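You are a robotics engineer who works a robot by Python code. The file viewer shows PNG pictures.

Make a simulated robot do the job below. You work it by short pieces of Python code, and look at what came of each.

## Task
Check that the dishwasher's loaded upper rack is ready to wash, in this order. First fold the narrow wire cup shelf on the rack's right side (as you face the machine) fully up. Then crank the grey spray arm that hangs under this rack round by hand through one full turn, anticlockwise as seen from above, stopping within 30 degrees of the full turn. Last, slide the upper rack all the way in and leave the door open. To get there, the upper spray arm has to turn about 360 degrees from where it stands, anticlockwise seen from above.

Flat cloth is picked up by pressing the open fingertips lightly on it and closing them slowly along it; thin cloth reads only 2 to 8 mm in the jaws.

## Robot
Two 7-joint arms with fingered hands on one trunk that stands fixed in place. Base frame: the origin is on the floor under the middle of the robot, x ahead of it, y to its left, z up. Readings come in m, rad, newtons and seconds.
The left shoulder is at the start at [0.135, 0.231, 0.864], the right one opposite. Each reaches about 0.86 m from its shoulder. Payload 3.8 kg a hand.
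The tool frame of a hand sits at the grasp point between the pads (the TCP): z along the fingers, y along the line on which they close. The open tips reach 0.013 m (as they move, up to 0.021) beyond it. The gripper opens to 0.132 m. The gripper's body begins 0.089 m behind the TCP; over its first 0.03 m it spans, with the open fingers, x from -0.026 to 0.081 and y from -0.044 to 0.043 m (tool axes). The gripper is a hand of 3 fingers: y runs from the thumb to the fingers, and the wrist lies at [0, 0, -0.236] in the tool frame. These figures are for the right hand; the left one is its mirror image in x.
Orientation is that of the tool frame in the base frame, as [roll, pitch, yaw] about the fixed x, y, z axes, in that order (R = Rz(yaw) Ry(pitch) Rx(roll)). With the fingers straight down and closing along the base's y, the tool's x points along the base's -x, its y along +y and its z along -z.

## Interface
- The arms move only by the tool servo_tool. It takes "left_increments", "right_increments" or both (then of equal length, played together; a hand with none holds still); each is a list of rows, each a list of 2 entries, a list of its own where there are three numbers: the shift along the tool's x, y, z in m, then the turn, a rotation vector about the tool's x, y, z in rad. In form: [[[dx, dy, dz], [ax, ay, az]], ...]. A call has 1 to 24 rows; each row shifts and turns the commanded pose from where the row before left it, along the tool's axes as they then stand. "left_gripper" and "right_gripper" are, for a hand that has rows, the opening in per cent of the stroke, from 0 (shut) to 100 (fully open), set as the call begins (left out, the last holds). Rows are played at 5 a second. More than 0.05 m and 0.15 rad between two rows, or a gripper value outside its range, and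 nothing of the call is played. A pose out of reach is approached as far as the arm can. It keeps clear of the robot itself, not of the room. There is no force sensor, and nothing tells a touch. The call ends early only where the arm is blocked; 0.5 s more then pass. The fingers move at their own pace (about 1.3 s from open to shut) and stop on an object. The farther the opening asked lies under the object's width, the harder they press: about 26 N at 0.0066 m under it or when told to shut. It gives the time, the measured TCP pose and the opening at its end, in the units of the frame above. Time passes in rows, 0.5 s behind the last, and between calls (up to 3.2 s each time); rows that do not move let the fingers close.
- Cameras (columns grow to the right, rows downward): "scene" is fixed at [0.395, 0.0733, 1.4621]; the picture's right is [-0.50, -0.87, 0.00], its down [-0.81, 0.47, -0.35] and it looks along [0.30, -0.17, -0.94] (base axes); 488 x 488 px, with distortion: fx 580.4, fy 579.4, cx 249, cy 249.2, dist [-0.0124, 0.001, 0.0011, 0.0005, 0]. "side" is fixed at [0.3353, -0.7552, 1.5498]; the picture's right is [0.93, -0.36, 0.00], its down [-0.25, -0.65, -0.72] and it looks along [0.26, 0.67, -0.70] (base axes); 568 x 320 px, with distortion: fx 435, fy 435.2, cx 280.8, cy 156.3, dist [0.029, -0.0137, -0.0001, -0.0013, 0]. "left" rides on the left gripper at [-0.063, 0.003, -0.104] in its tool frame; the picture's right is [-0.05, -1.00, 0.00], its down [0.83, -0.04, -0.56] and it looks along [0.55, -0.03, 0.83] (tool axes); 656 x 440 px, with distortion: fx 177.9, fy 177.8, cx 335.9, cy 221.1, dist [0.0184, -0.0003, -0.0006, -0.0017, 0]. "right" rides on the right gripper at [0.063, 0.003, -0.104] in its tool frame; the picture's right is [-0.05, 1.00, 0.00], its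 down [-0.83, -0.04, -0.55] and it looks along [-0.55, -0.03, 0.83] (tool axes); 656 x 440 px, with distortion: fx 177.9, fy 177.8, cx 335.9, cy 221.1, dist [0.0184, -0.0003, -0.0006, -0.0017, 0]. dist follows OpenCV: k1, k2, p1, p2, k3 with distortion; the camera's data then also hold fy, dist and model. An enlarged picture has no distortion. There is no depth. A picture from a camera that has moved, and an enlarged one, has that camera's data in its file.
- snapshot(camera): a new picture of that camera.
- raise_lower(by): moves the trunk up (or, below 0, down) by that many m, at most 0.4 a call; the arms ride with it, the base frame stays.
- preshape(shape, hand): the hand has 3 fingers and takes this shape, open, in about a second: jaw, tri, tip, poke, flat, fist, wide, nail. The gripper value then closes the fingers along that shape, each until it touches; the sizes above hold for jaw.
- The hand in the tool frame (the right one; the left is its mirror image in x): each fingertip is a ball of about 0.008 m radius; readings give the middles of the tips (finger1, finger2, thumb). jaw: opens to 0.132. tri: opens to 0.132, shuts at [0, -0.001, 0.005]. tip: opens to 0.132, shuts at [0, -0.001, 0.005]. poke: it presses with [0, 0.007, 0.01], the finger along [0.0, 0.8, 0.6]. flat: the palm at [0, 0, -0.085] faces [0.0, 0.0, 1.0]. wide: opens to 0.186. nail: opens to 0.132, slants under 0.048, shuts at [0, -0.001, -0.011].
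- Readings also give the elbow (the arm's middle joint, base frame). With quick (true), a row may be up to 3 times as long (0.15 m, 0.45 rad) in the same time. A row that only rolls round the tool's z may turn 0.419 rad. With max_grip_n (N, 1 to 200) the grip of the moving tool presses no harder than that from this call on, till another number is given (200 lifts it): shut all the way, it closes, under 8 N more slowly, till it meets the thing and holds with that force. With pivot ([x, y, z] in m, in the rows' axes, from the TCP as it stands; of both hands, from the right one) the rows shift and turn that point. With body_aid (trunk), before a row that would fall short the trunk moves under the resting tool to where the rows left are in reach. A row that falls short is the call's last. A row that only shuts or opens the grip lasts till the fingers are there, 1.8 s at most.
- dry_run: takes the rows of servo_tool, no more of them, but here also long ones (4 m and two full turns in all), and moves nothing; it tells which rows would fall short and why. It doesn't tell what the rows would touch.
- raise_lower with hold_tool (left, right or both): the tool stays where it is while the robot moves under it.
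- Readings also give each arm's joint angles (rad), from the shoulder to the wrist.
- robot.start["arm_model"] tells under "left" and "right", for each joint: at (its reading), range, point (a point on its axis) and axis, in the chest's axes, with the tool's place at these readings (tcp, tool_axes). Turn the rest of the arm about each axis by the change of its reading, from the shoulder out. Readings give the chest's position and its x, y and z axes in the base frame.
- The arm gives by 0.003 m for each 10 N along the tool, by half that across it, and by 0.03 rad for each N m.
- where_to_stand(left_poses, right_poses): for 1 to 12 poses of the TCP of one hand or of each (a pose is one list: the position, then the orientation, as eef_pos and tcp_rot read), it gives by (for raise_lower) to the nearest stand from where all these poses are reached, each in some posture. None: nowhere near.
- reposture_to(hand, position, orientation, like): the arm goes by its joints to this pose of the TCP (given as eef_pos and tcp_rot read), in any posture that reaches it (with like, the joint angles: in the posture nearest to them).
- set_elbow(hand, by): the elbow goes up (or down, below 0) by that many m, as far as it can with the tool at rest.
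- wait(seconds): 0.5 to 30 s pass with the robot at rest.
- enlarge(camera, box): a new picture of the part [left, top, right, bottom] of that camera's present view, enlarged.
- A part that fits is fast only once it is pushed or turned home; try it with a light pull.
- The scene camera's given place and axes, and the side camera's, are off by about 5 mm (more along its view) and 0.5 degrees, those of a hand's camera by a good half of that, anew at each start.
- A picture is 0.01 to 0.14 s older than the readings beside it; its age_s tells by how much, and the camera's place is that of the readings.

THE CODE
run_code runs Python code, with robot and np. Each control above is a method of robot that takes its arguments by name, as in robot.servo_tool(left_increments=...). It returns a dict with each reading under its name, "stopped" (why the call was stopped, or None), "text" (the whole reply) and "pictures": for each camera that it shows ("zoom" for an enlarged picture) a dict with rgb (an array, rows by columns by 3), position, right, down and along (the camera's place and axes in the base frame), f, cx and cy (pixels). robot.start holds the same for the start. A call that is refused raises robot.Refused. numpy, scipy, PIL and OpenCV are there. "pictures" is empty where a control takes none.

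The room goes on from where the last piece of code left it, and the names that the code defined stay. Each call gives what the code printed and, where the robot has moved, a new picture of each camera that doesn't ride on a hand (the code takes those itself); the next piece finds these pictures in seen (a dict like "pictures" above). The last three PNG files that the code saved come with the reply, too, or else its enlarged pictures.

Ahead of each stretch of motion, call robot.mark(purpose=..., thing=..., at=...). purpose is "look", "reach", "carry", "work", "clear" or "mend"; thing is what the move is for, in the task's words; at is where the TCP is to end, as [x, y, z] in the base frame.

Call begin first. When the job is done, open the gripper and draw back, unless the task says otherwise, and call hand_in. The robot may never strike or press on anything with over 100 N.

Request:
begin()

```text
The code runs in /workdir/runs/start0.
time: 0.0
left_eef_pos: [0.5136, 0.1885, 0.9222]
left_tcp_rot: [-3.14, 0.0, -3.141]
left_opening: 0.132
left_shape: jaw
left_fingertips: [[-0.0125, 0.0741, 0.0048], [0.0116, 0.0731, 0.005], [-0.0001, -0.0758, 0.0045]]
left_joint angles: [2.787, 1.243, -1.337, 1.567, -1.065, 2.011, -0.518]
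left_elbow: [0.3613, 0.4049, 1.0174]
right_eef_pos: [0.4843, -0.2687, 0.8418]
right_tcp_rot: [3.14, 0.001, -3.141]
right_opening: 0.1317
right_shape: jaw
right_fingertips: [[0.0124, 0.0735, 0.0058], [-0.0121, 0.0733, 0.0052], [0.0002, -0.0753, 0.0039]]
right_joint angles: [2.337, 1.518, -0.956, 1.883, 1.983, -2.011, -0.541]
right_elbow: [0.3244, -0.4844, 0.9391]
trunk travel left (down, up): [-0.15, 0.332]
chest position: [0.0897, 0.0008, 0.8538]
chest axes: [[0.7508, -0.0002, -0.6605], [0.0002, 1.0, 0.0], [0.6605, -0.0001, 0.7508]]
at 0 s; pictures: scene, side
```

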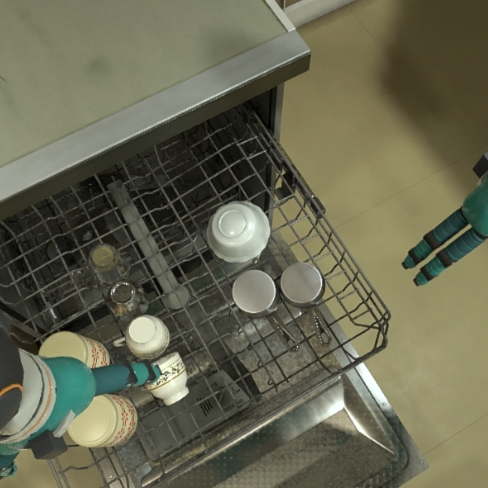

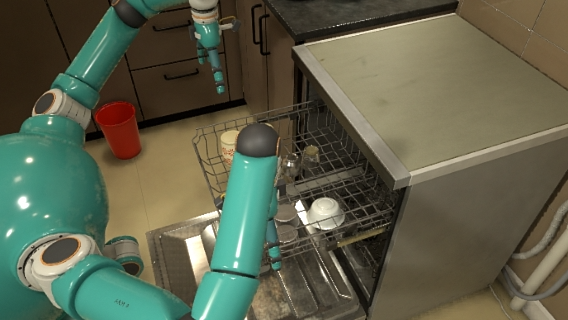

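```python
from PIL import Image
import cv2
print(robot.start.keys())
for k,v in robot.start['pictures'].items():
    print(k,{a:b for a,b in v.items() if a!='rgb'})
def save(p,name,scale=1):
    im=Image.fromarray(p['rgb'].astype(np.uint8))
    if scale!=1: im=im.resize((int(im.width*scale),int(im.height*scale)),Image.LANCZOS)
    im.save(name)
L=robot.snapshot(camera='left');R=robot.snapshot(camera='right')
print(L.keys(), L['pictures'].keys())
save(L['pictures']['left'],'l.png',2);save(R['pictures']['right'],'r.png',2)
save(robot.start['pictures']['scene'],'s.png',2)
print(robot.start['arm_model'])
```

```text
dict_keys(['stopped', 'text', 'time', 'left_eef_pos', 'left_tcp_rot', 'left_opening', 'left_shape', 'left_fingertips', 'left_joint angles', 'left_elbow', 'right_eef_pos', 'right_tcp_rot', 'right_opening', 'right_shape', 'right_fingertips', 'right_joint angles', 'right_elbow', 'trunk travel left (down, up)', 'chest position', 'chest axes', 'pictures', 'arm_model'])
scene {'position': array([0.395 , 0.0733, 1.4621]), 'right': array([-0.499 , -0.8666,  0.    ]), 'down': array([-0.8134,  0.4683, -0.3452]), 'along': array([ 0.2991, -0.1722, -0.9385]), 'f': 580.4, 'cx': 249.0, 'cy': 249.2, 'fy': 579.4, 'dist': array([-0.0124,  0.001 ,  0.0011,  0.0005,  0.    ]), 'model': 'radial', 'age_s': 0.073}
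right {'position': array([ 0.4218, -0.2671,  0.9463]), 'right': array([ 0.0524,  0.9986, -0.0012]), 'down': array([ 0.83  , -0.0429,  0.5561]), 'along': array([ 0.5553, -0.0301, -0.8311]), 'f': 177.9, 'cx': 335.9, 'cy': 221.1, 'fy': 177.8, 'dist': array([ 0.0184, -0.0003, -0.0006, -0.0017,  0.    ]), 'model': 'radial', 'age_s': 0.086}
left {'position': array([0.5751, 0.1908, 1.0267]), 'right': array([ 5.000e-02, -9.988e-01, -6.000e-04]), 'down': array([-0.8303, -0.0419,  0.5558]), 'along': array([-0.5552, -0.0273, -0.8313]), 'f': 177.9, 'cx': 335.9, 'cy': 221.1, 'fy': 177.8, 'dist': array([ 0.0184, -0.0003, -0.0006, -0.0017,  0.    ]), 'model': 'radial', 'age_s': 0.086}
side {'position': array([ 0.3353, -0.7552,  1.5498]), 'right': array([ 0.9318, -0.3631,  0.    ]), 'down': array([-0.2524, -0.6478, -0.7188]), 'along': array([ 0.261 ,  0.6697, -0.6953]), 'f': 435.0, 'cx': 280.8, 'cy': 156.3, 'fy': 435.2, 'dist': array([ 0.029 , -0.0137, -0.0001, -0.0013,  0.    ]), 'model': 'radial', 'age_s': 0.08}
dict_keys(['stopped', 'text', 'taken', 'pictures']) dict_keys(['left'])
{'left': {'at': [2.78747, 1.24198, -1.33622, 1.568, -1.06413, 2.00992, -0.51749], 'range': [[-1.15192, 2.96706], [-0.40143, 2.56563], [-2.56563, 2.56563], [0.03491, 2.51327], [-2.86234, 2.86234], [-2.00713, 2.00713], [-3.00197, 3.00197]], 'point': [[0.02, 0.1739, 0.0], [0.0271, 0.2312, 0.0378], [0.0468, 0.2902, 0.1119], [0.0944, 0.4044, 0.3029], [0.1057, 0.3476, 0.384], [0.1169, 0.1884, 0.5085], [0.1533, 0.1884, 0.4672]], 'axis': [[0.0, -0.9553, -0.2955], [-0.938, -0.1025, 0.3312], [-0.2039, -0.6096, -0.7661], [0.9775, -0.083, -0.1941], [-0.0553, 0.7866, -0.6149], [0.6526, 0.4946, 0.574], [-0.6605, 0.0, 0.7508]], 'slides': [False, False, False, False, False, False, False], 'tcp': [0.273, 0.1884, 0.331], 'tool_axes':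 [[-0.7508, 0.0001, -0.6605], [0.0001, 1.0, 0.0001], [0.6605, 0.0, -0.7508]]}, 'right': {'at': [2.33787, 1.51896, -0.95627, 1.88251, 1.98304, -2.0101, -0.5414], 'range': [[-1.15192, 2.96706], [-0.40143, 2.56563], [-2.56563, 2.56563], [0.03491, 2.51327], [-2.86234, 2.86234], [-2.00713, 2.00713], [-3.00197, 3.00197]], 'point': [[0.02, -0.1739, 0.0], [0.0347, -0.2327, 0.033], [0.0587, -0.3126, 0.0819], [0.1192, -0.4828, 0.2204], [0.1341, -0.4272, 0.3018], [0.148, -0.2702, 0.4288], [0.1844, -0.2702, 0.3875]], 'axis': [[0.0, -0.9553, 0.2955], [0.694, -0.2128, -0.6879], [0.2481, -0.8261, 0.5059], [-0.9567, -0.1269, 0.262], [0.0688, 0.7759, 0.6271], [0.6424, -0.5154, 0.5672], [0.6616, -0.0006, -0.7499]], 'slides': [False, False, False, False, False, False, False], 'tcp': [0.3044, -0.2703, 0.2515], 'tool_axes': [[-0.7499, 0.0, -0.6616], [0.0004, 1.0, -0.0004], [0.6616, -0.0006, -0.7499]]}}
at 0 s; pictures: l.png, r.png, s.png
```

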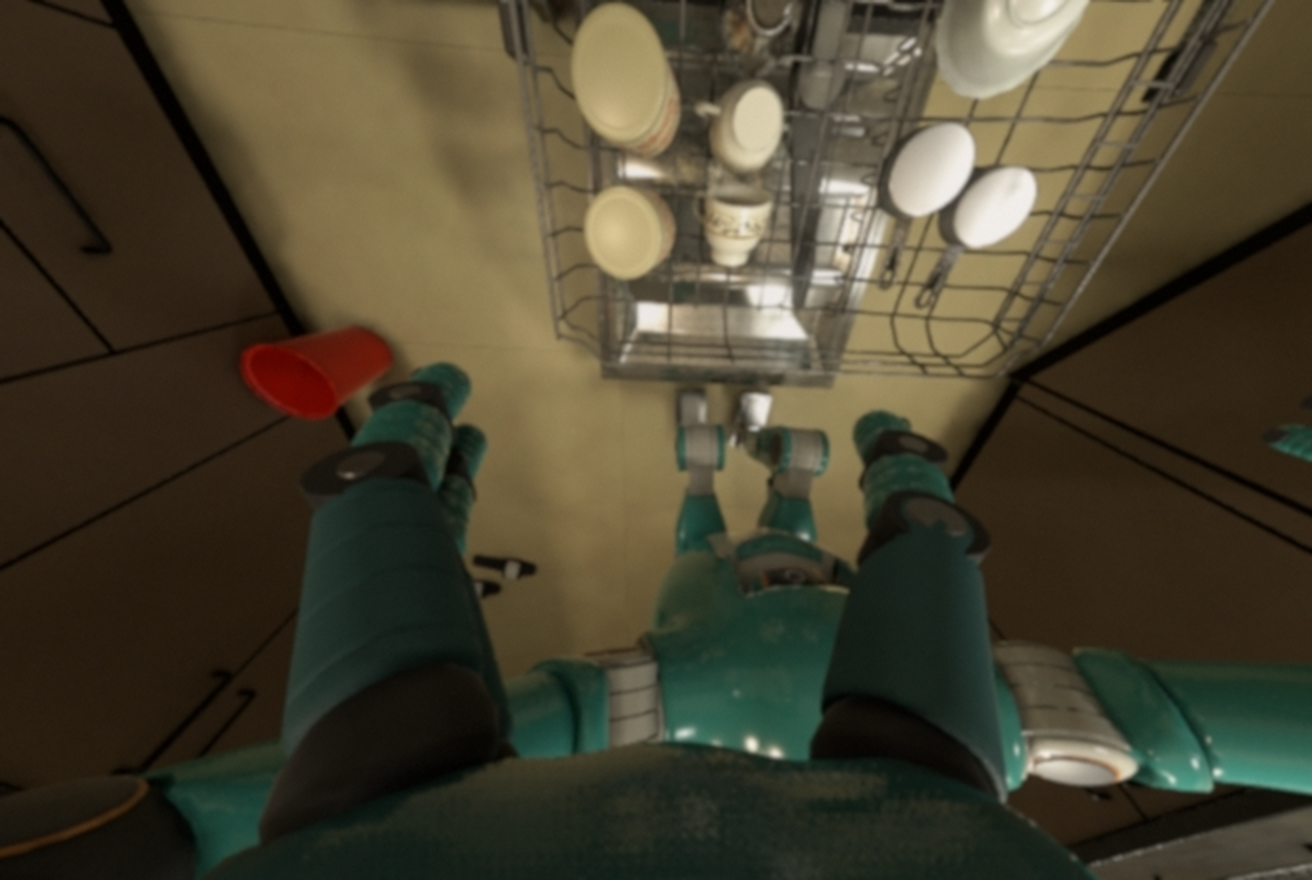

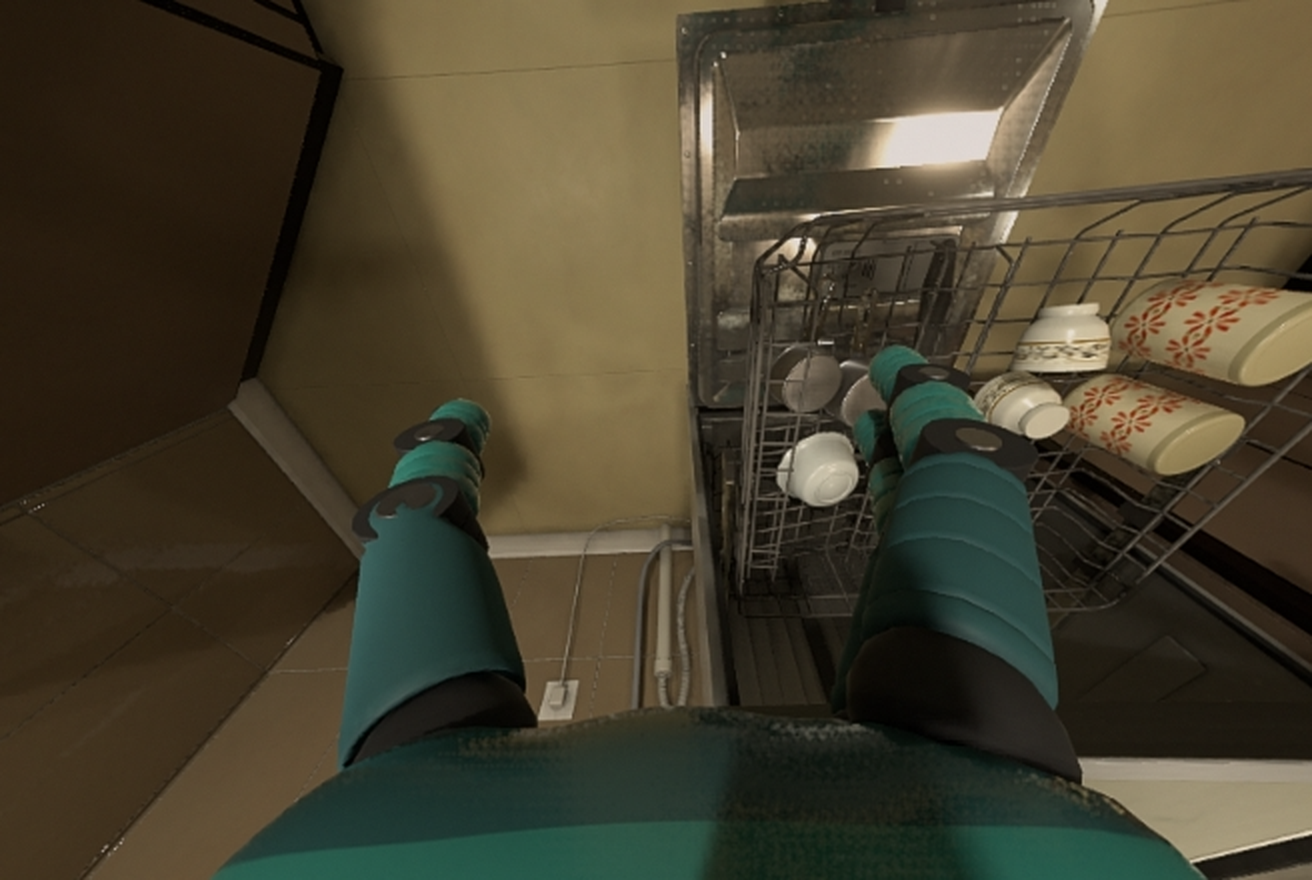

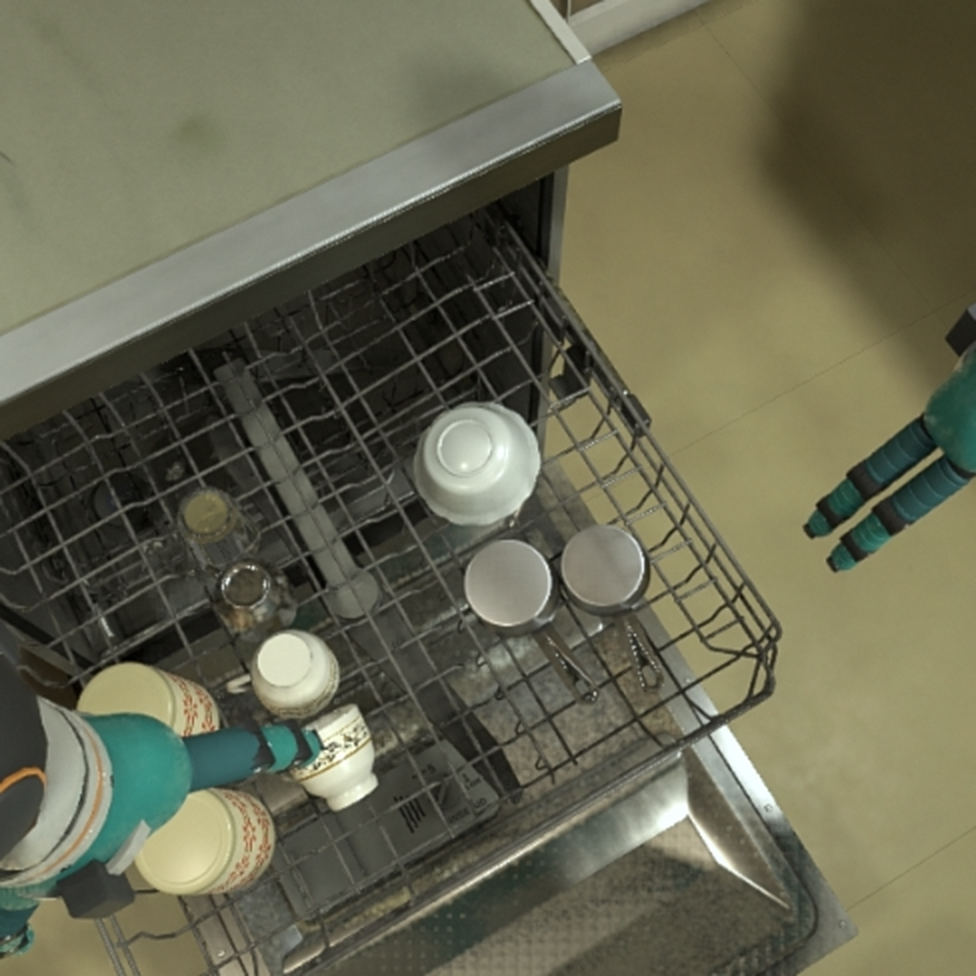

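```python
def zoom(cam,box,name,scale=1):
    z=robot.enlarge(camera=cam,box=box)
    p=z['pictures']['zoom']
    save(p,name,scale)
    return p
z1=zoom('scene',[230,90,410,270],'z1.png',1.5)
z2=zoom('scene',[250,220,410,380],'z2.png',1.5)
z3=zoom('side',[230,120,430,290],'z3.png',1.5)
print(z1['rgb'].shape,{a:b for a,b in z1.items() if a!='rgb'})
```

```text
(488, 488, 3) {'position': array([0.395 , 0.0733, 1.4621]), 'right': array([-0.499 , -0.8666,  0.    ]), 'down': array([-0.8134,  0.4683, -0.3452]), 'along': array([ 0.2991, -0.1722, -0.9385]), 'f': 1566.7, 'cx': 51.9, 'cy': 431.6, 'age_s': 0.073}
at 0 s; pictures: z1.png, z2.png, z3.png
```

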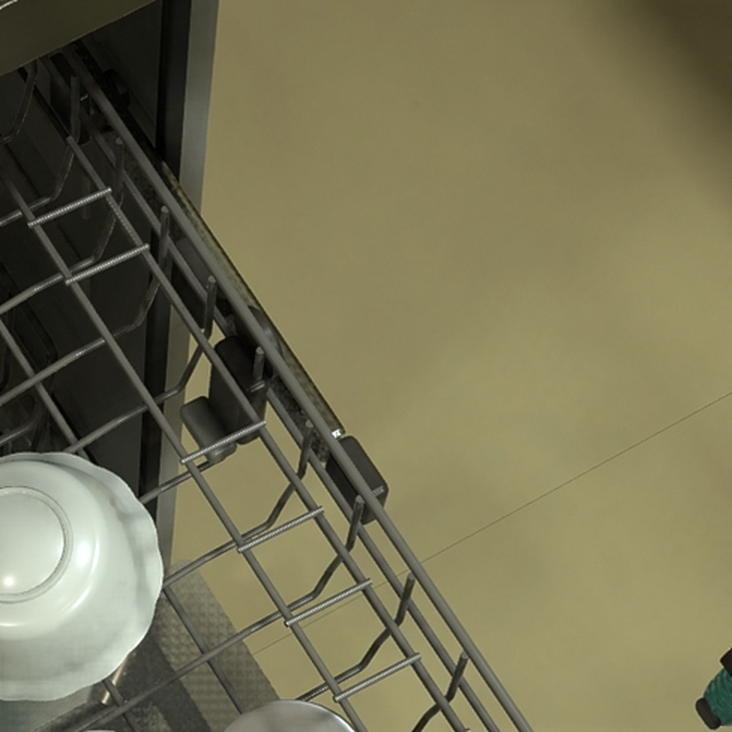

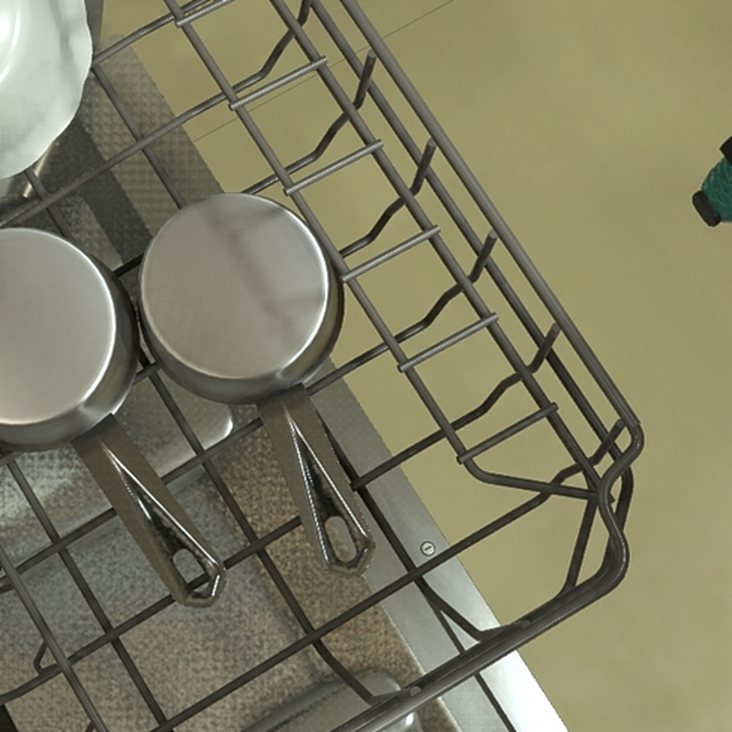

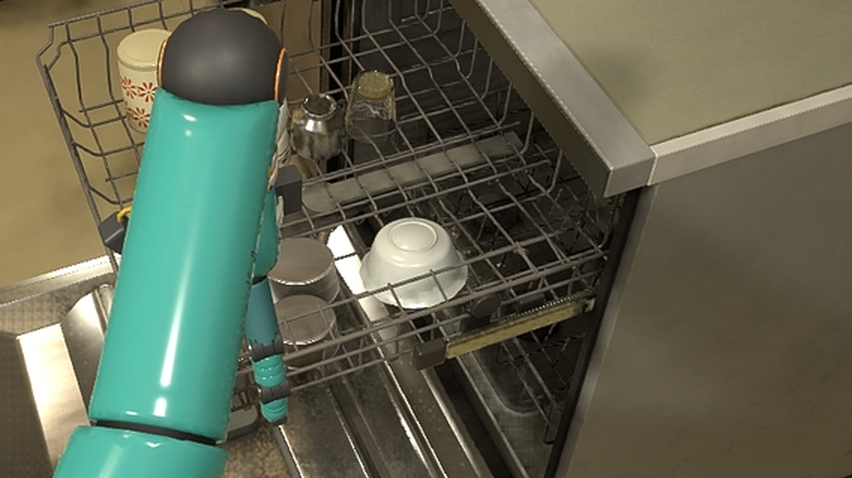

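```python
z4=zoom('scene',[90,150,270,330],'z1.png',2)
z5=zoom('scene',[130,270,330,470],'z2.png',2)
z6=zoom('right',[350,80,510,320],'z3.png',2)
print(z6['rgb'].shape)
```

```text
(444, 656, 3)
at 0 s; pictures: z1.png, z2.png, z3.png
```

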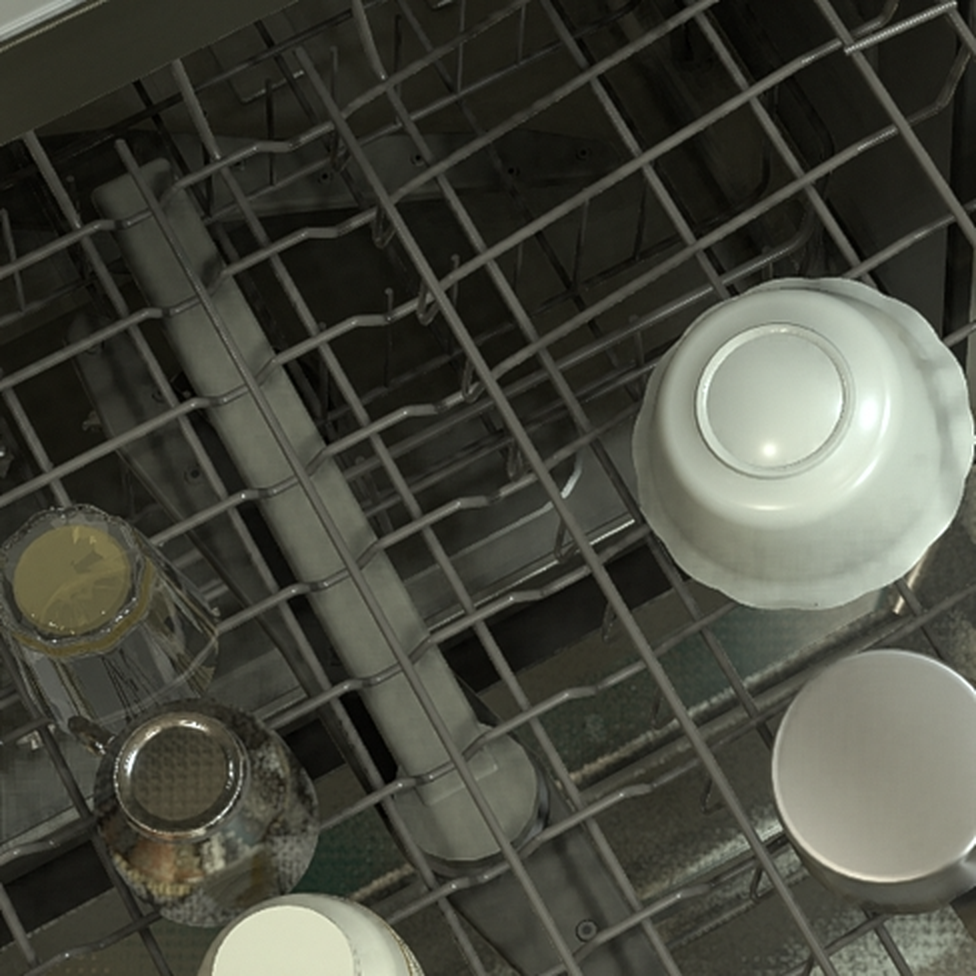

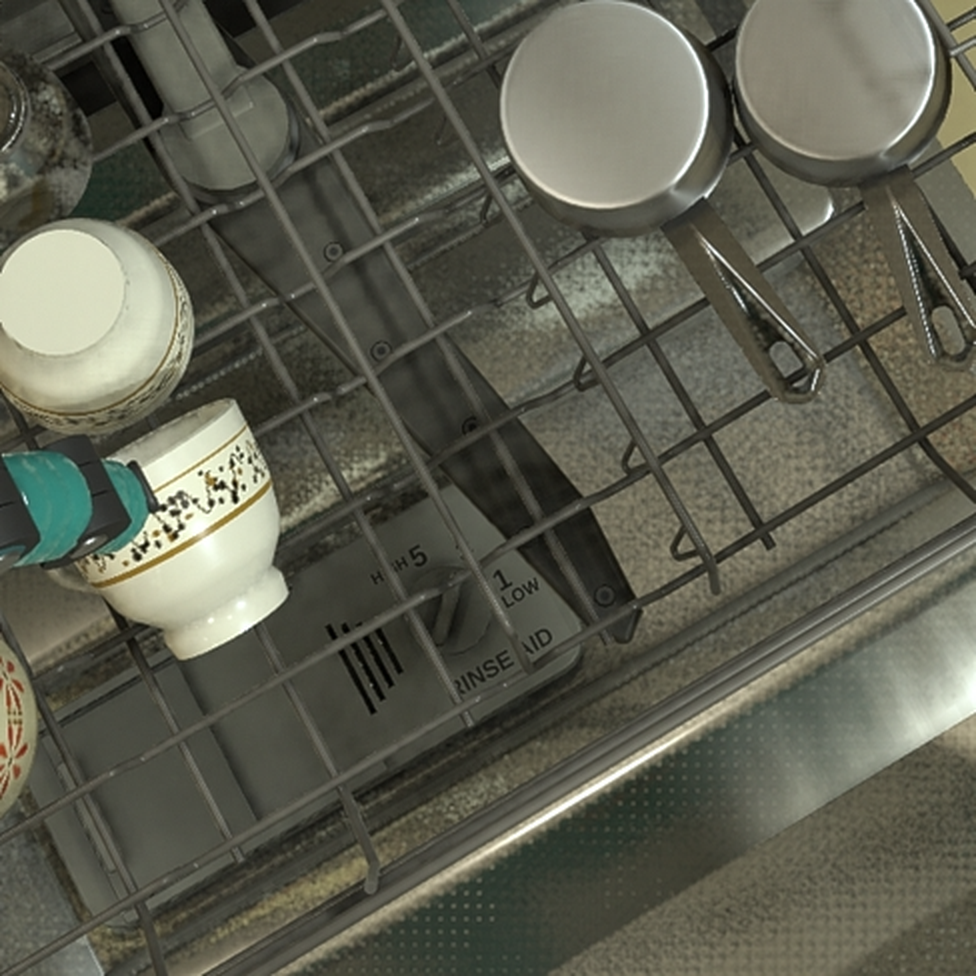

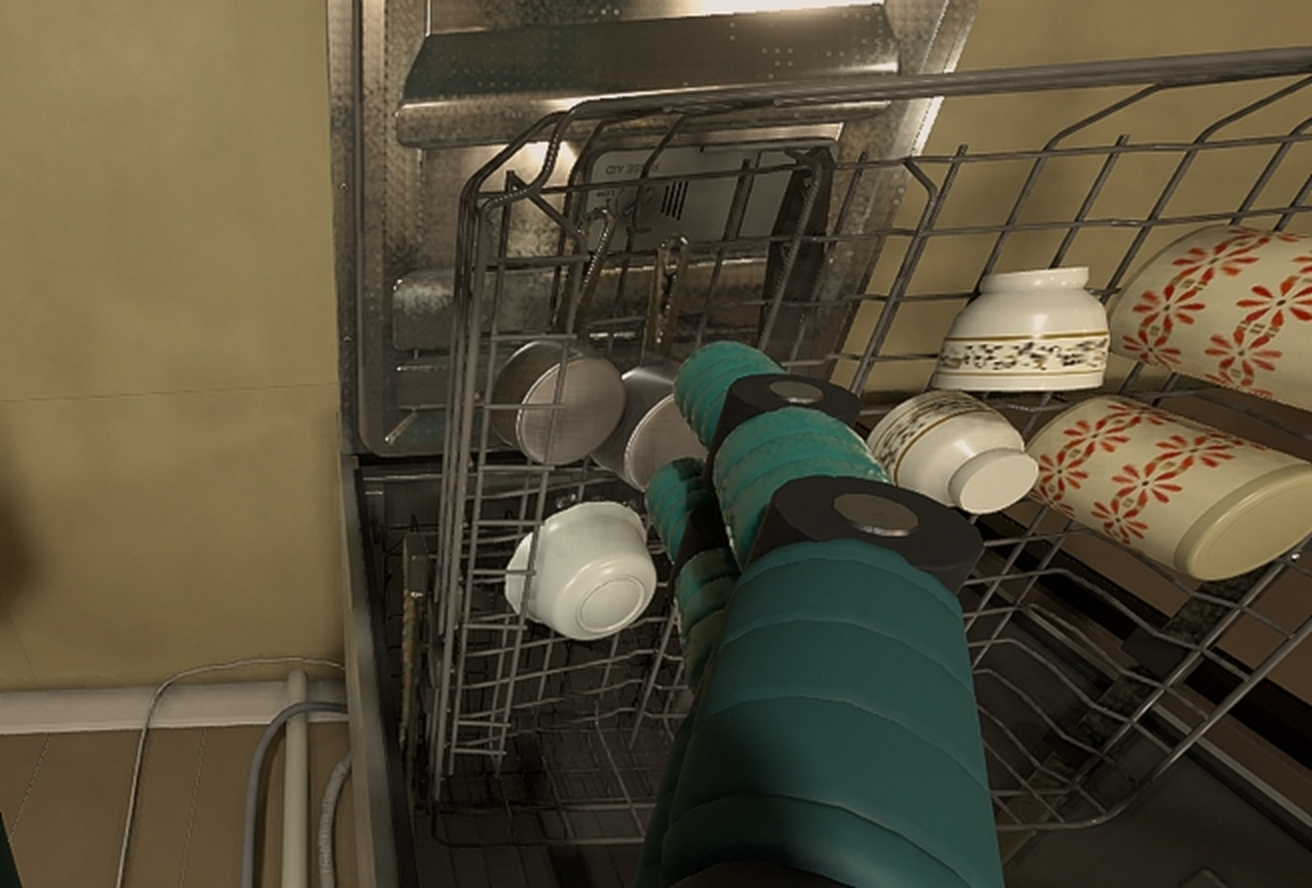

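```python
def ray(p,u,v,s=1):
    # u,v pixel in picture saved with scale s
    u=(u+0.5)/s-0.5; v=(v+0.5)/s-0.5
    fy=p.get('fy',p['f'])
    if 'dist' in p and p['dist'] is not None:
        K=np.array([[p['f'],0,p['cx']],[0,fy,p['cy']],[0,0,1]])
        x,y=cv2.undistortPoints(np.array([[[u,v]]],dtype=np.float64),K,np.array(p['dist'],dtype=float))[0,0]
    else:
        x=(u-p['cx'])/p['f']; y=(v-p['cy'])/fy
    d=np.array(p['along'])+x*np.array(p['right'])+y*np.array(p['down'])
    return np.array(p['position'],dtype=float), d/np.linalg.norm(d)
def tri(*rays):
    A=np.zeros((3,3));b=np.zeros(3)
    for o,d in rays:
        M=np.eye(3)-np.outer(d,d);A+=M;b+=M@o
    X=np.linalg.solve(A,b)
    res=[np.linalg.norm((np.eye(3)-np.outer(d,d))@(X-o)) for o,d in rays]
    return np.round(X,4),np.round(res,4)
def atz(r,z):
    o,d=r; return o+d*(z-o[2])/d[2]
def proj(p,X,s=1):
    X=np.atleast_2d(np.array(X,dtype=float))-np.array(p['position'])
    c=np.stack([X@np.array(p['right']),X@np.array(p['down']),X@np.array(p['along'])],1)
    fy=p.get('fy',p['f'])
    if 'dist' in p and p['dist'] is not None:
        K=np.array([[p['f'],0,p['cx']],[0,fy,p['cy']],[0,0,1]])
        uv=cv2.projectPoints(c.reshape(-1,1,3),np.zeros(3),np.zeros(3),K,np.array(p['dist'],dtype=float))[0].reshape(-1,2)
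    else:
        uv=np.stack([c[:,0]/c[:,2]*p['f']+p['cx'],c[:,1]/c[:,2]*fy+p['cy']],1)
    return (uv+0.5)*s-0.5
z7=zoom('right',[365,95,455,175],'z1.png',2)
z8=zoom('left',[430,70,580,200],'z2.png',2)
z9=zoom('right',[350,190,450,310],'z3.png',2)
for z in (z7,z8,z9): print(z['rgb'].shape,{a:b for a,b in z.items() if a!='rgb'})
```

```text
(444, 656, 3) {'position': array([ 0.4218, -0.2671,  0.9463]), 'right': array([ 0.0524,  0.9986, -0.0012]), 'down': array([ 0.83  , -0.0429,  0.5561]), 'along': array([ 0.5553, -0.0301, -0.8311]), 'f': 996.5, 'cx': -84.8, 'cy': 699.7, 'age_s': 0.086}
(444, 656, 3) {'position': array([0.5751, 0.1908, 1.0267]), 'right': array([ 5.000e-02, -9.988e-01, -6.000e-04]), 'down': array([-0.8303, -0.0419,  0.5558]), 'along': array([-0.5552, -0.0273, -0.8313]), 'f': 615.7, 'cx': -244.7, 'cy': 514.3, 'age_s': 0.086}
(444, 656, 3) {'position': array([ 0.4218, -0.2671,  0.9463]), 'right': array([ 0.0524,  0.9986, -0.0012]), 'down': array([ 0.83  , -0.0429,  0.5561]), 'along': array([ 0.5553, -0.0301, -0.8311]), 'f': 659.1, 'cx': 91.2, 'cy': 115.1, 'age_s': 0.086}
at 0 s; pictures: z1.png, z2.png, z3.png
```

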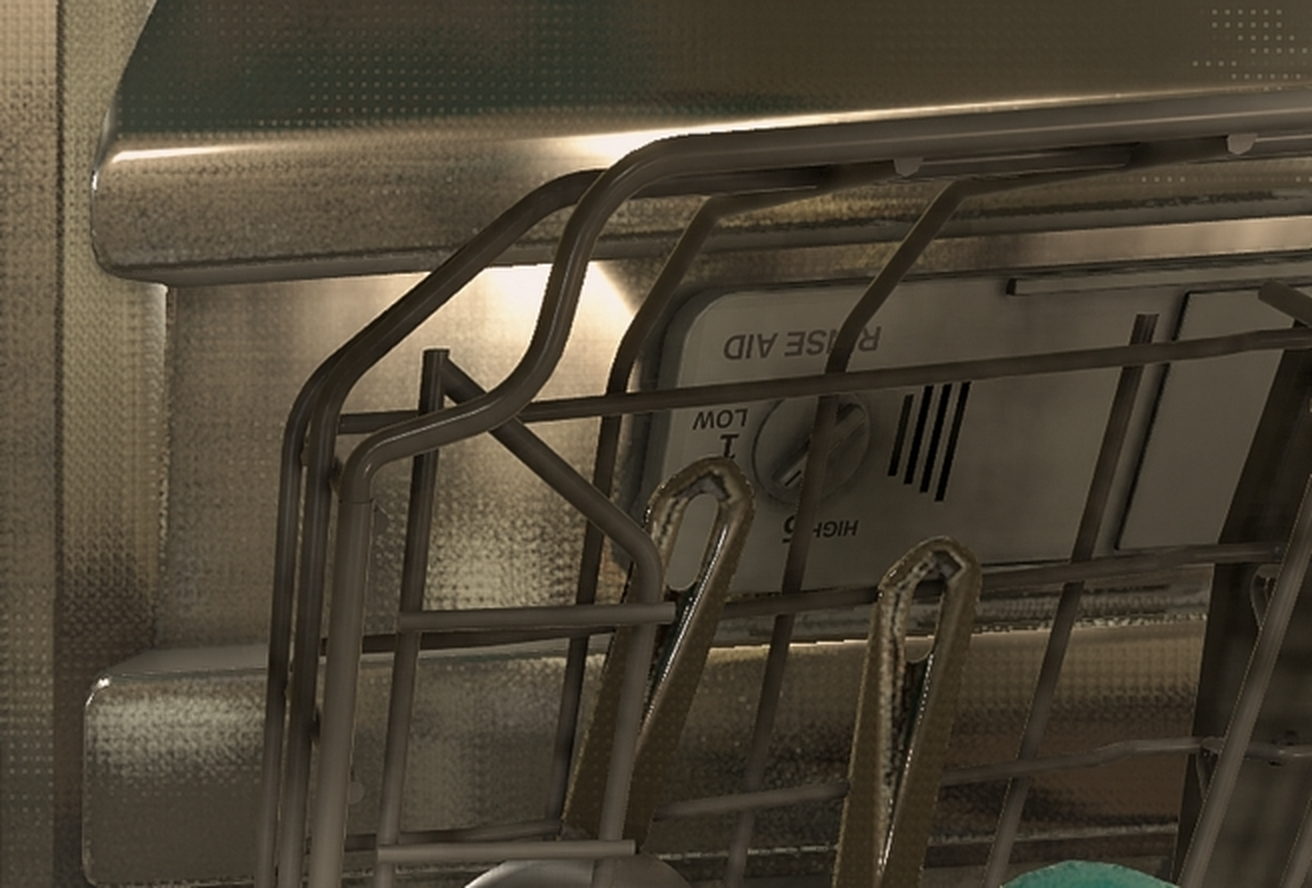

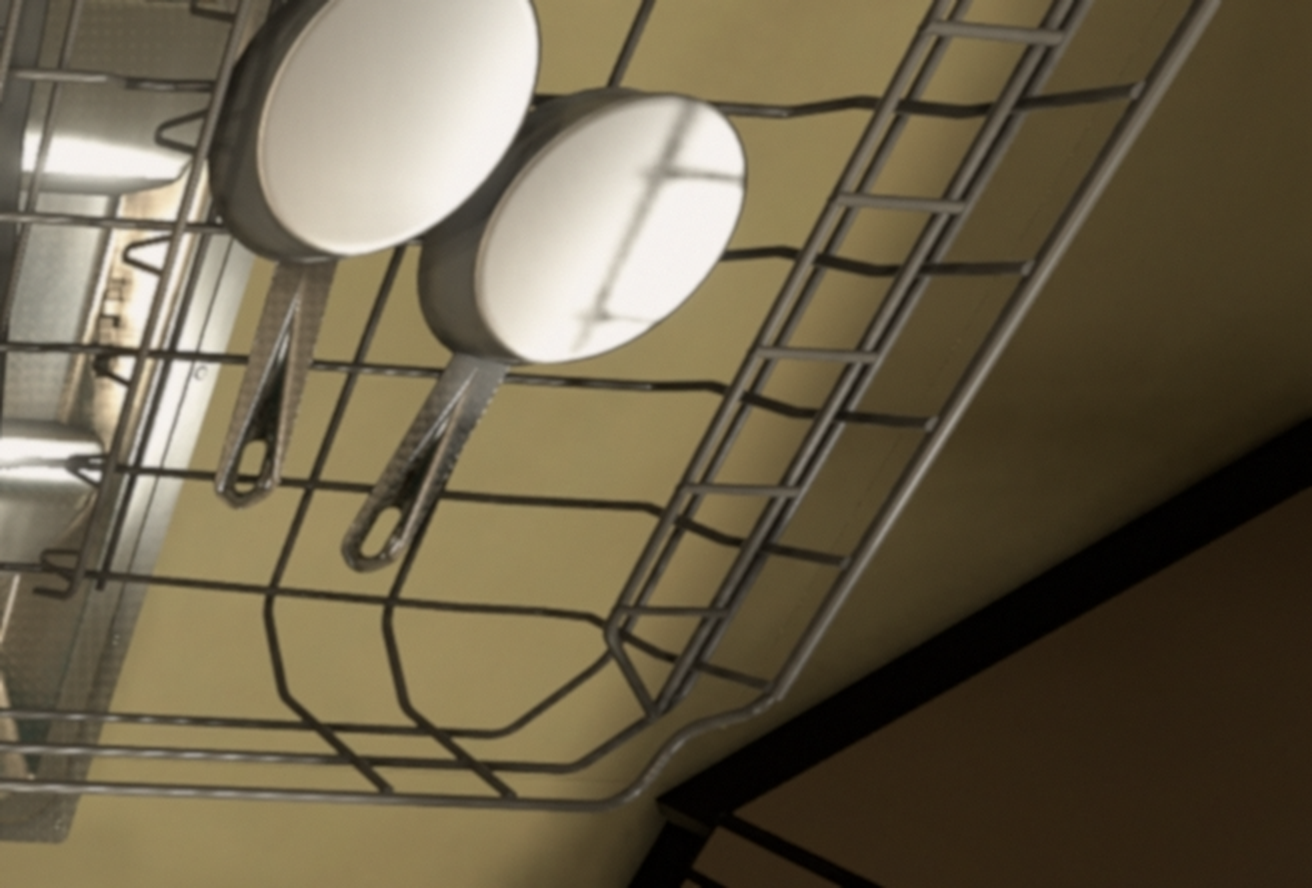

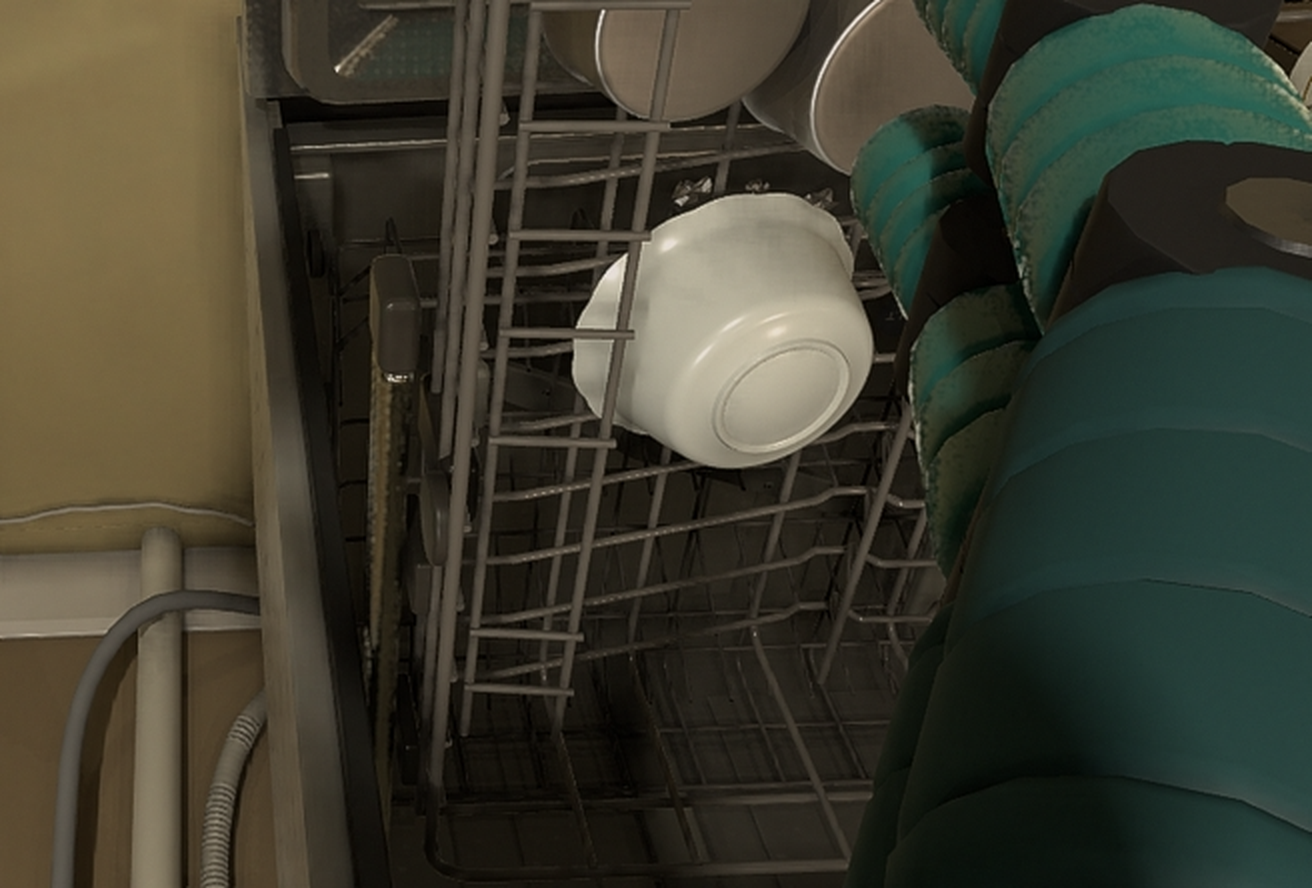

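```python
S=lambda u,v:ray(z2,u,v,1.5); Rr=lambda u,v:ray(z7,u,v,2); Lf=lambda u,v:ray(z8,u,v,2)
print('r1 in',tri(S(459,461),Rr(675,613),Lf(616,610)))
print('r1 out',tri(S(556,408),Rr(400,621),Lf(728,613)))
print('r2 in',tri(S(400,369),Rr(635,848),Lf(683,488)))
print('r2 out',tri(S(496,317),Rr(378,855),Lf(800,492)))
print('r3 in',tri(S(341,281),Lf(755,352)),'out',tri(S(438,230),Lf(878,357)))
print('r4 in',tri(S(286,192),Lf(838,200)),'out',tri(S(382,144),Lf(965,207)))
print('r5 in',tri(S(231,107),Lf(928,28)),'out',tri(S(326,61),Lf(1062,37)))
print('tip shelf', tri(S(603,498),Rr(436,352),Lf(655,718)))
print('rim corner', tri(S(638,435),Rr(360,460),Lf(775,700)))
print('rim corner2', tri(S(620,575),Rr(650,155),Lf(620,803)))
print('handle1', tri(S(345,540),Rr(700,530),Lf(378,535)))
print('handle2', tri(S(190,568),Rr(925,610),Lf(250,465)))
Z1=lambda u,v:ray(z1,u,v,1.5); Z9=lambda u,v:ray(z9,u,v,2)
print('last rung in',tri(Z1(29,224),Z9(573,692)),'out',tri(Z1(110,190),Z9(466,688)))
print('2last rung in',tri(Z1(66,282),Z9(582,637)),'out',tri(Z1(148,247),Z9(472,632)))
print('3last rung in',tri(Z1(182,461),Z9(615,444)),'out',tri(Z1(264,424),Z9(490,439)))
```

```text
r1 in (array([ 0.4904, -0.149 ,  0.645 ]), array([0.0026, 0.003 , 0.0005]))
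r1 out (array([ 0.4902, -0.187 ,  0.641 ]), array([0.0032, 0.0033, 0.0005]))
r2 in (array([ 0.5247, -0.1491,  0.6455]), array([0.0027, 0.0028, 0.0002]))
r2 out (array([ 0.5248, -0.1869,  0.6416]), array([0.0032, 0.0032, 0.0002]))
r3 in (array([ 0.5577, -0.1483,  0.6451]), array([0.0014, 0.0014])) out (array([ 0.5577, -0.1862,  0.6411]), array([0.0018, 0.0018]))
r4 in (array([ 0.5922, -0.149 ,  0.6448]), array([0.0013, 0.0013])) out (array([ 0.5921, -0.1867,  0.6403]), array([0.0018, 0.0018]))
r5 in (array([ 0.6267, -0.1492,  0.6439]), array([0.0013, 0.0013])) out (array([ 0.6266, -0.1866,  0.6397]), array([0.002, 0.002]))
tip shelf (array([ 0.457 , -0.1847,  0.6387]), array([0.0023, 0.0023, 0.0014]))
rim corner (array([ 0.4679, -0.1992,  0.6578]), array([0.0028, 0.001 , 0.0019]))
rim corner2 (array([ 0.4344, -0.1681,  0.6607]), array([0.0025, 0.0016, 0.0012]))
handle1 (array([ 0.4948, -0.1189,  0.5705]), array([0.002 , 0.0025, 0.001 ]))
handle2 (array([ 0.5135, -0.0706,  0.5602]), array([0.0012, 0.0019, 0.0008]))
last rung in (array([ 0.8194, -0.1495,  0.6503]), array([0.0023, 0.0023])) out (array([ 0.8184, -0.1862,  0.6477]), array([0.0027, 0.0027]))
2last rung in (array([ 0.7901, -0.1496,  0.65  ]), array([0.0025, 0.0025])) out (array([ 0.7887, -0.1862,  0.6475]), array([0.0026, 0.0026]))
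3last rung in (array([ 0.7021, -0.1496,  0.6492]), array([0.0027, 0.0027])) out (array([ 0.7014, -0.1863,  0.6454]), array([0.003, 0.003]))
at 0 s; pictures: none, as the robot has not moved
```

```python
z10=zoom('right',[420,100,530,190],'z1.png',2)
z11=zoom('left',[350,20,460,190],'z2.png',2)
z12=zoom('side',[270,150,370,210],'z3.png',2)
```

```text
at 0 s; pictures: z1.png, z2.png, z3.png
```

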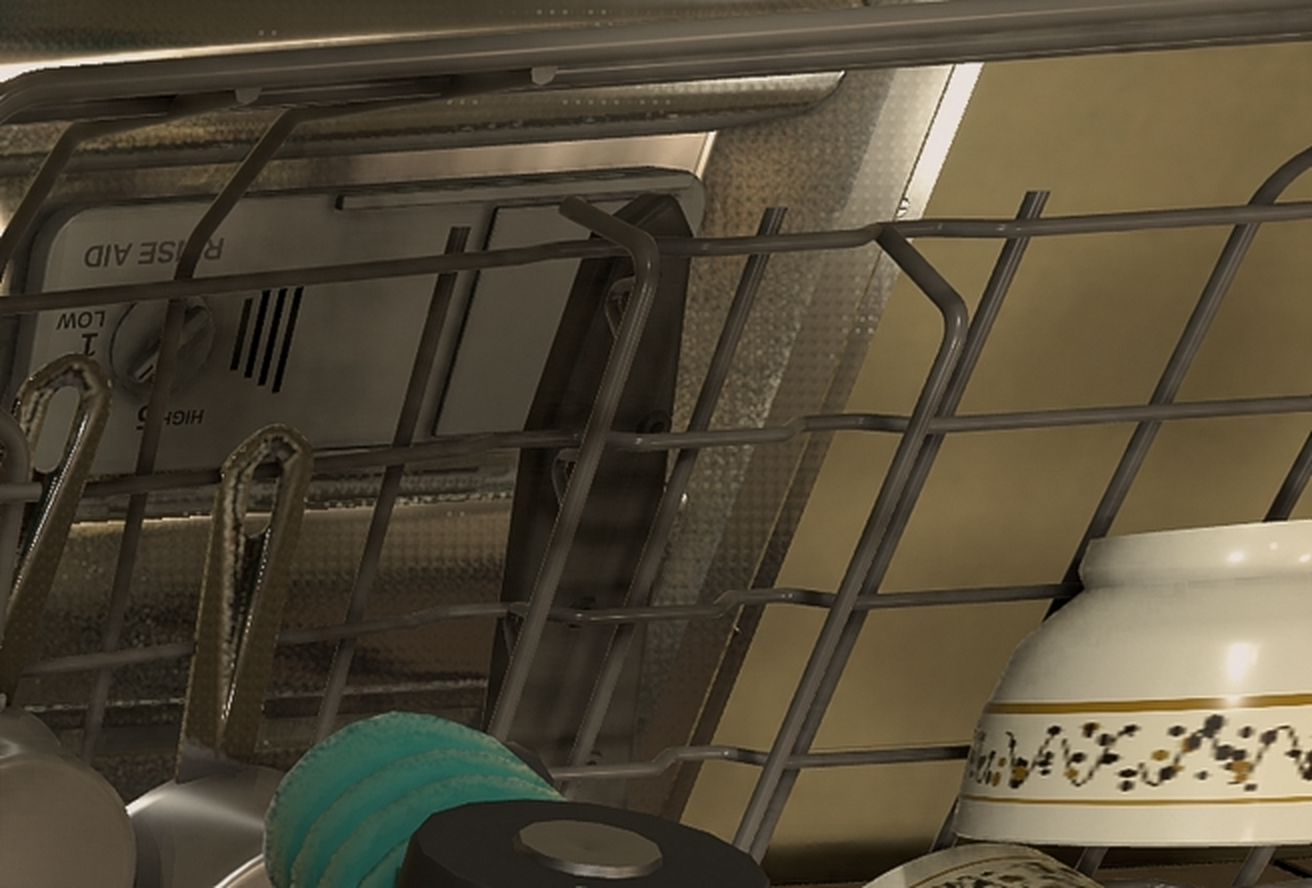

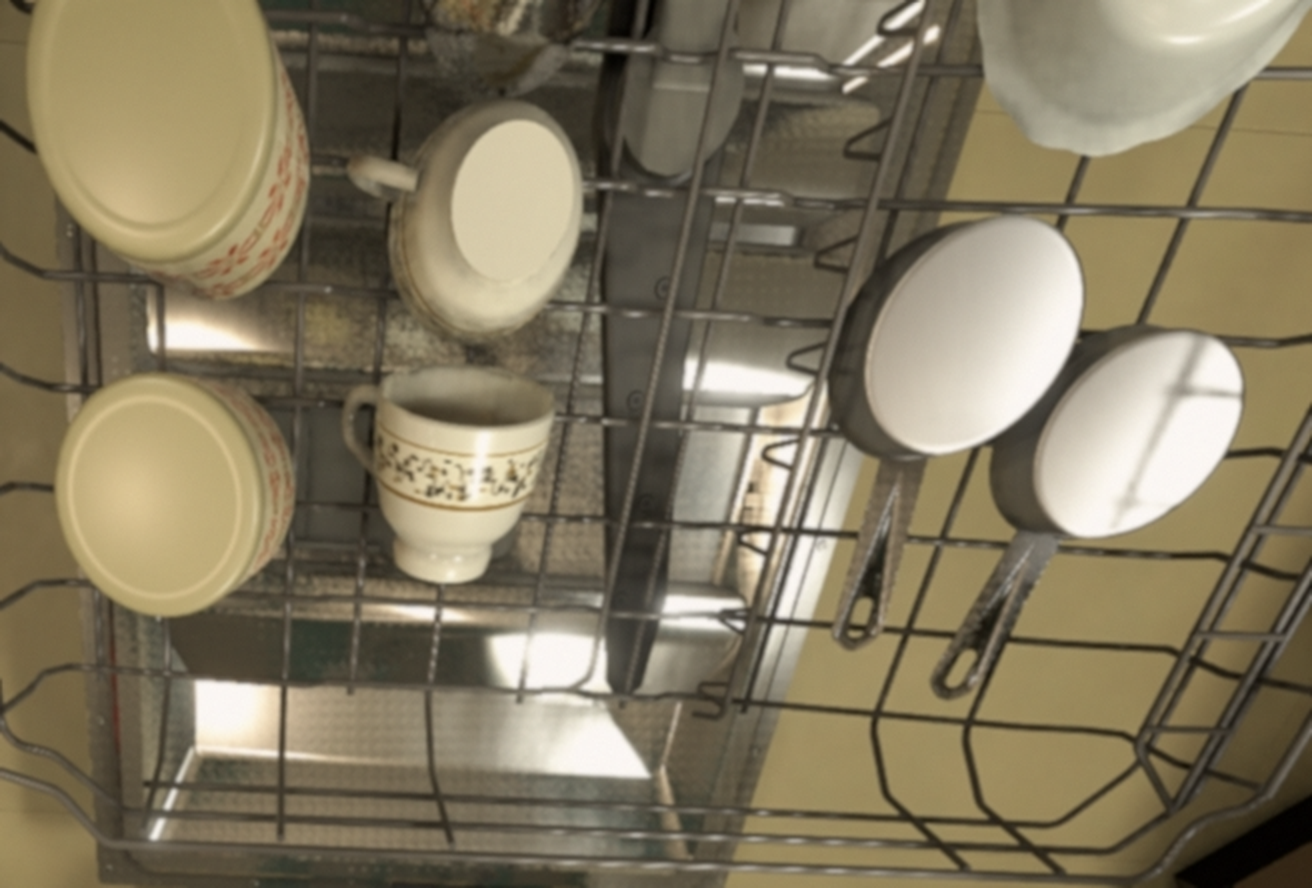

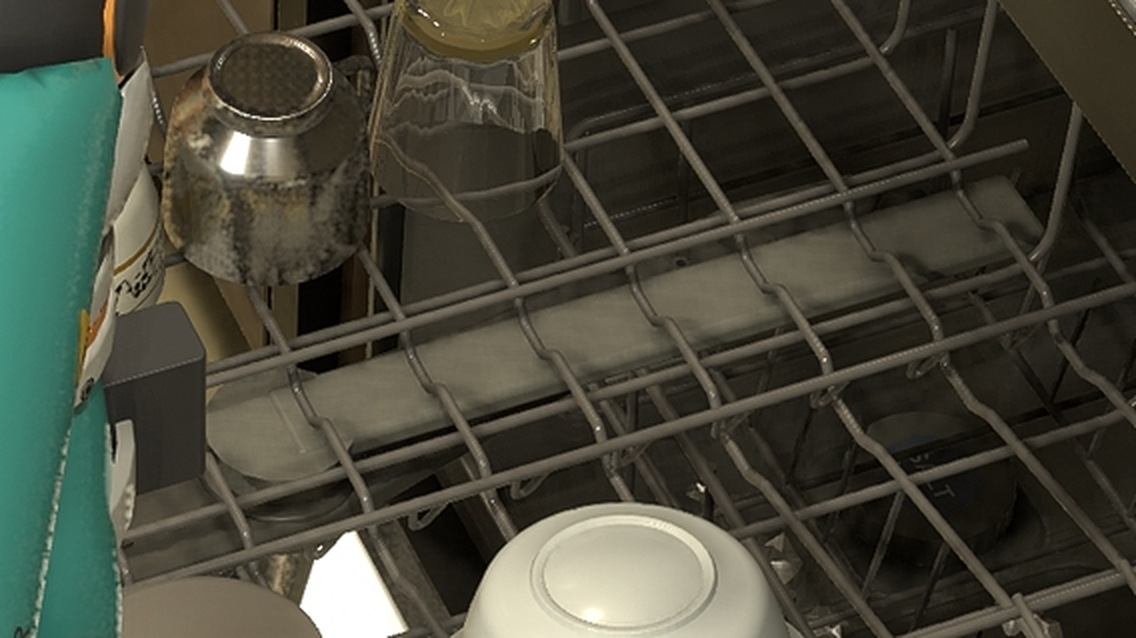

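```python
Z5=lambda u,v:ray(z5,u,v,2);Z10=lambda u,v:ray(z10,u,v,2);Z11=lambda u,v:ray(z11,u,v,2);Z4=lambda u,v:ray(z4,u,v,2);Z12=lambda u,v:ray(z12,u,v,2)
print('tip',tri(Z5(626,641),Z10(660,197),Z11(624,692)))
print('n1',tri(Z5(333,252),Z11(664,289)))
print('n2',tri(Z5(380,351),Z11(637,402),Z10(594,763)))
print('n3',tri(Z5(470,428),Z11(646,503),Z10(583,607)))
print('hub',tri(Z4(467,795),Z12(277,425)))
print('tube step ends',tri(Z4(428,803),Z12(272,393)),tri(Z4(497,768),Z12(303,455)))
print('tube end',tri(Z4(165,160),Z12(1045,232)),tri(Z4(95,190),Z12(1005,177)))
print('wire end',tri(Z5(770,547),Z10(460,229),Z11(743,712)))
print('wire end2',tri(Z5(528,672),Z10(776,208),Z11(623,708)))
print('wire end3',tri(Z5(470,724),Z10(1038,192),Z11(520,702)))
sc=robot.start['pictures']['scene'];sd=robot.start['pictures']['side']
print('top corner',tri(ray(sc,621,104,2),ray(sd,410.5,176)))
print('top corner low',tri(ray(sc,617,141,2),ray(z3,604,197,1.5)))
z13=zoom('side',[130,180,400,320],'z1.png',2)
z14=zoom('scene',[0,130,200,330],'z2.png',2)
z15=zoom('side',[180,40,440,200],'z3.png',2)
```

```text
tip (array([0.4676, 0.0157, 0.5242]), array([0.002 , 0.002 , 0.0002]))
n1 (array([0.6264, 0.0374, 0.5213]), array([0.0002, 0.0002]))
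n2 (array([0.5883, 0.0405, 0.5307]), array([0.0016, 0.0012, 0.0025]))
n3 (array([0.5512, 0.0266, 0.5283]), array([0.0013, 0.001 , 0.0022]))
hub (array([0.6798, 0.0496, 0.557 ]), array([0.0078, 0.0078]))
tube step ends (array([0.6831, 0.0609, 0.5576]), array([0.0077, 0.0077])) (array([0.6832, 0.0379, 0.5552]), array([0.0077, 0.0077]))
tube end (array([0.9196, 0.0363, 0.5558]), array([0.0095, 0.0095])) (array([0.9201, 0.0606, 0.5563]), array([0.0089, 0.0089]))
wire end (array([ 0.4676, -0.037 ,  0.5475]), array([0.0016, 0.003 , 0.0015]))
wire end2 (array([0.4692, 0.0332, 0.5462]), array([0.0158, 0.0072, 0.0113]))
wire end3 (array([0.4673, 0.0726, 0.5494]), array([0.0011, 0.0025, 0.0016]))
top corner (array([ 0.8139, -0.2511,  0.8495]), array([0.0232, 0.0232]))
top corner low (array([ 0.7944, -0.2444,  0.8166]), array([0.0098, 0.0098]))
at 0 s; pictures: z1.png, z2.png, z3.png
```

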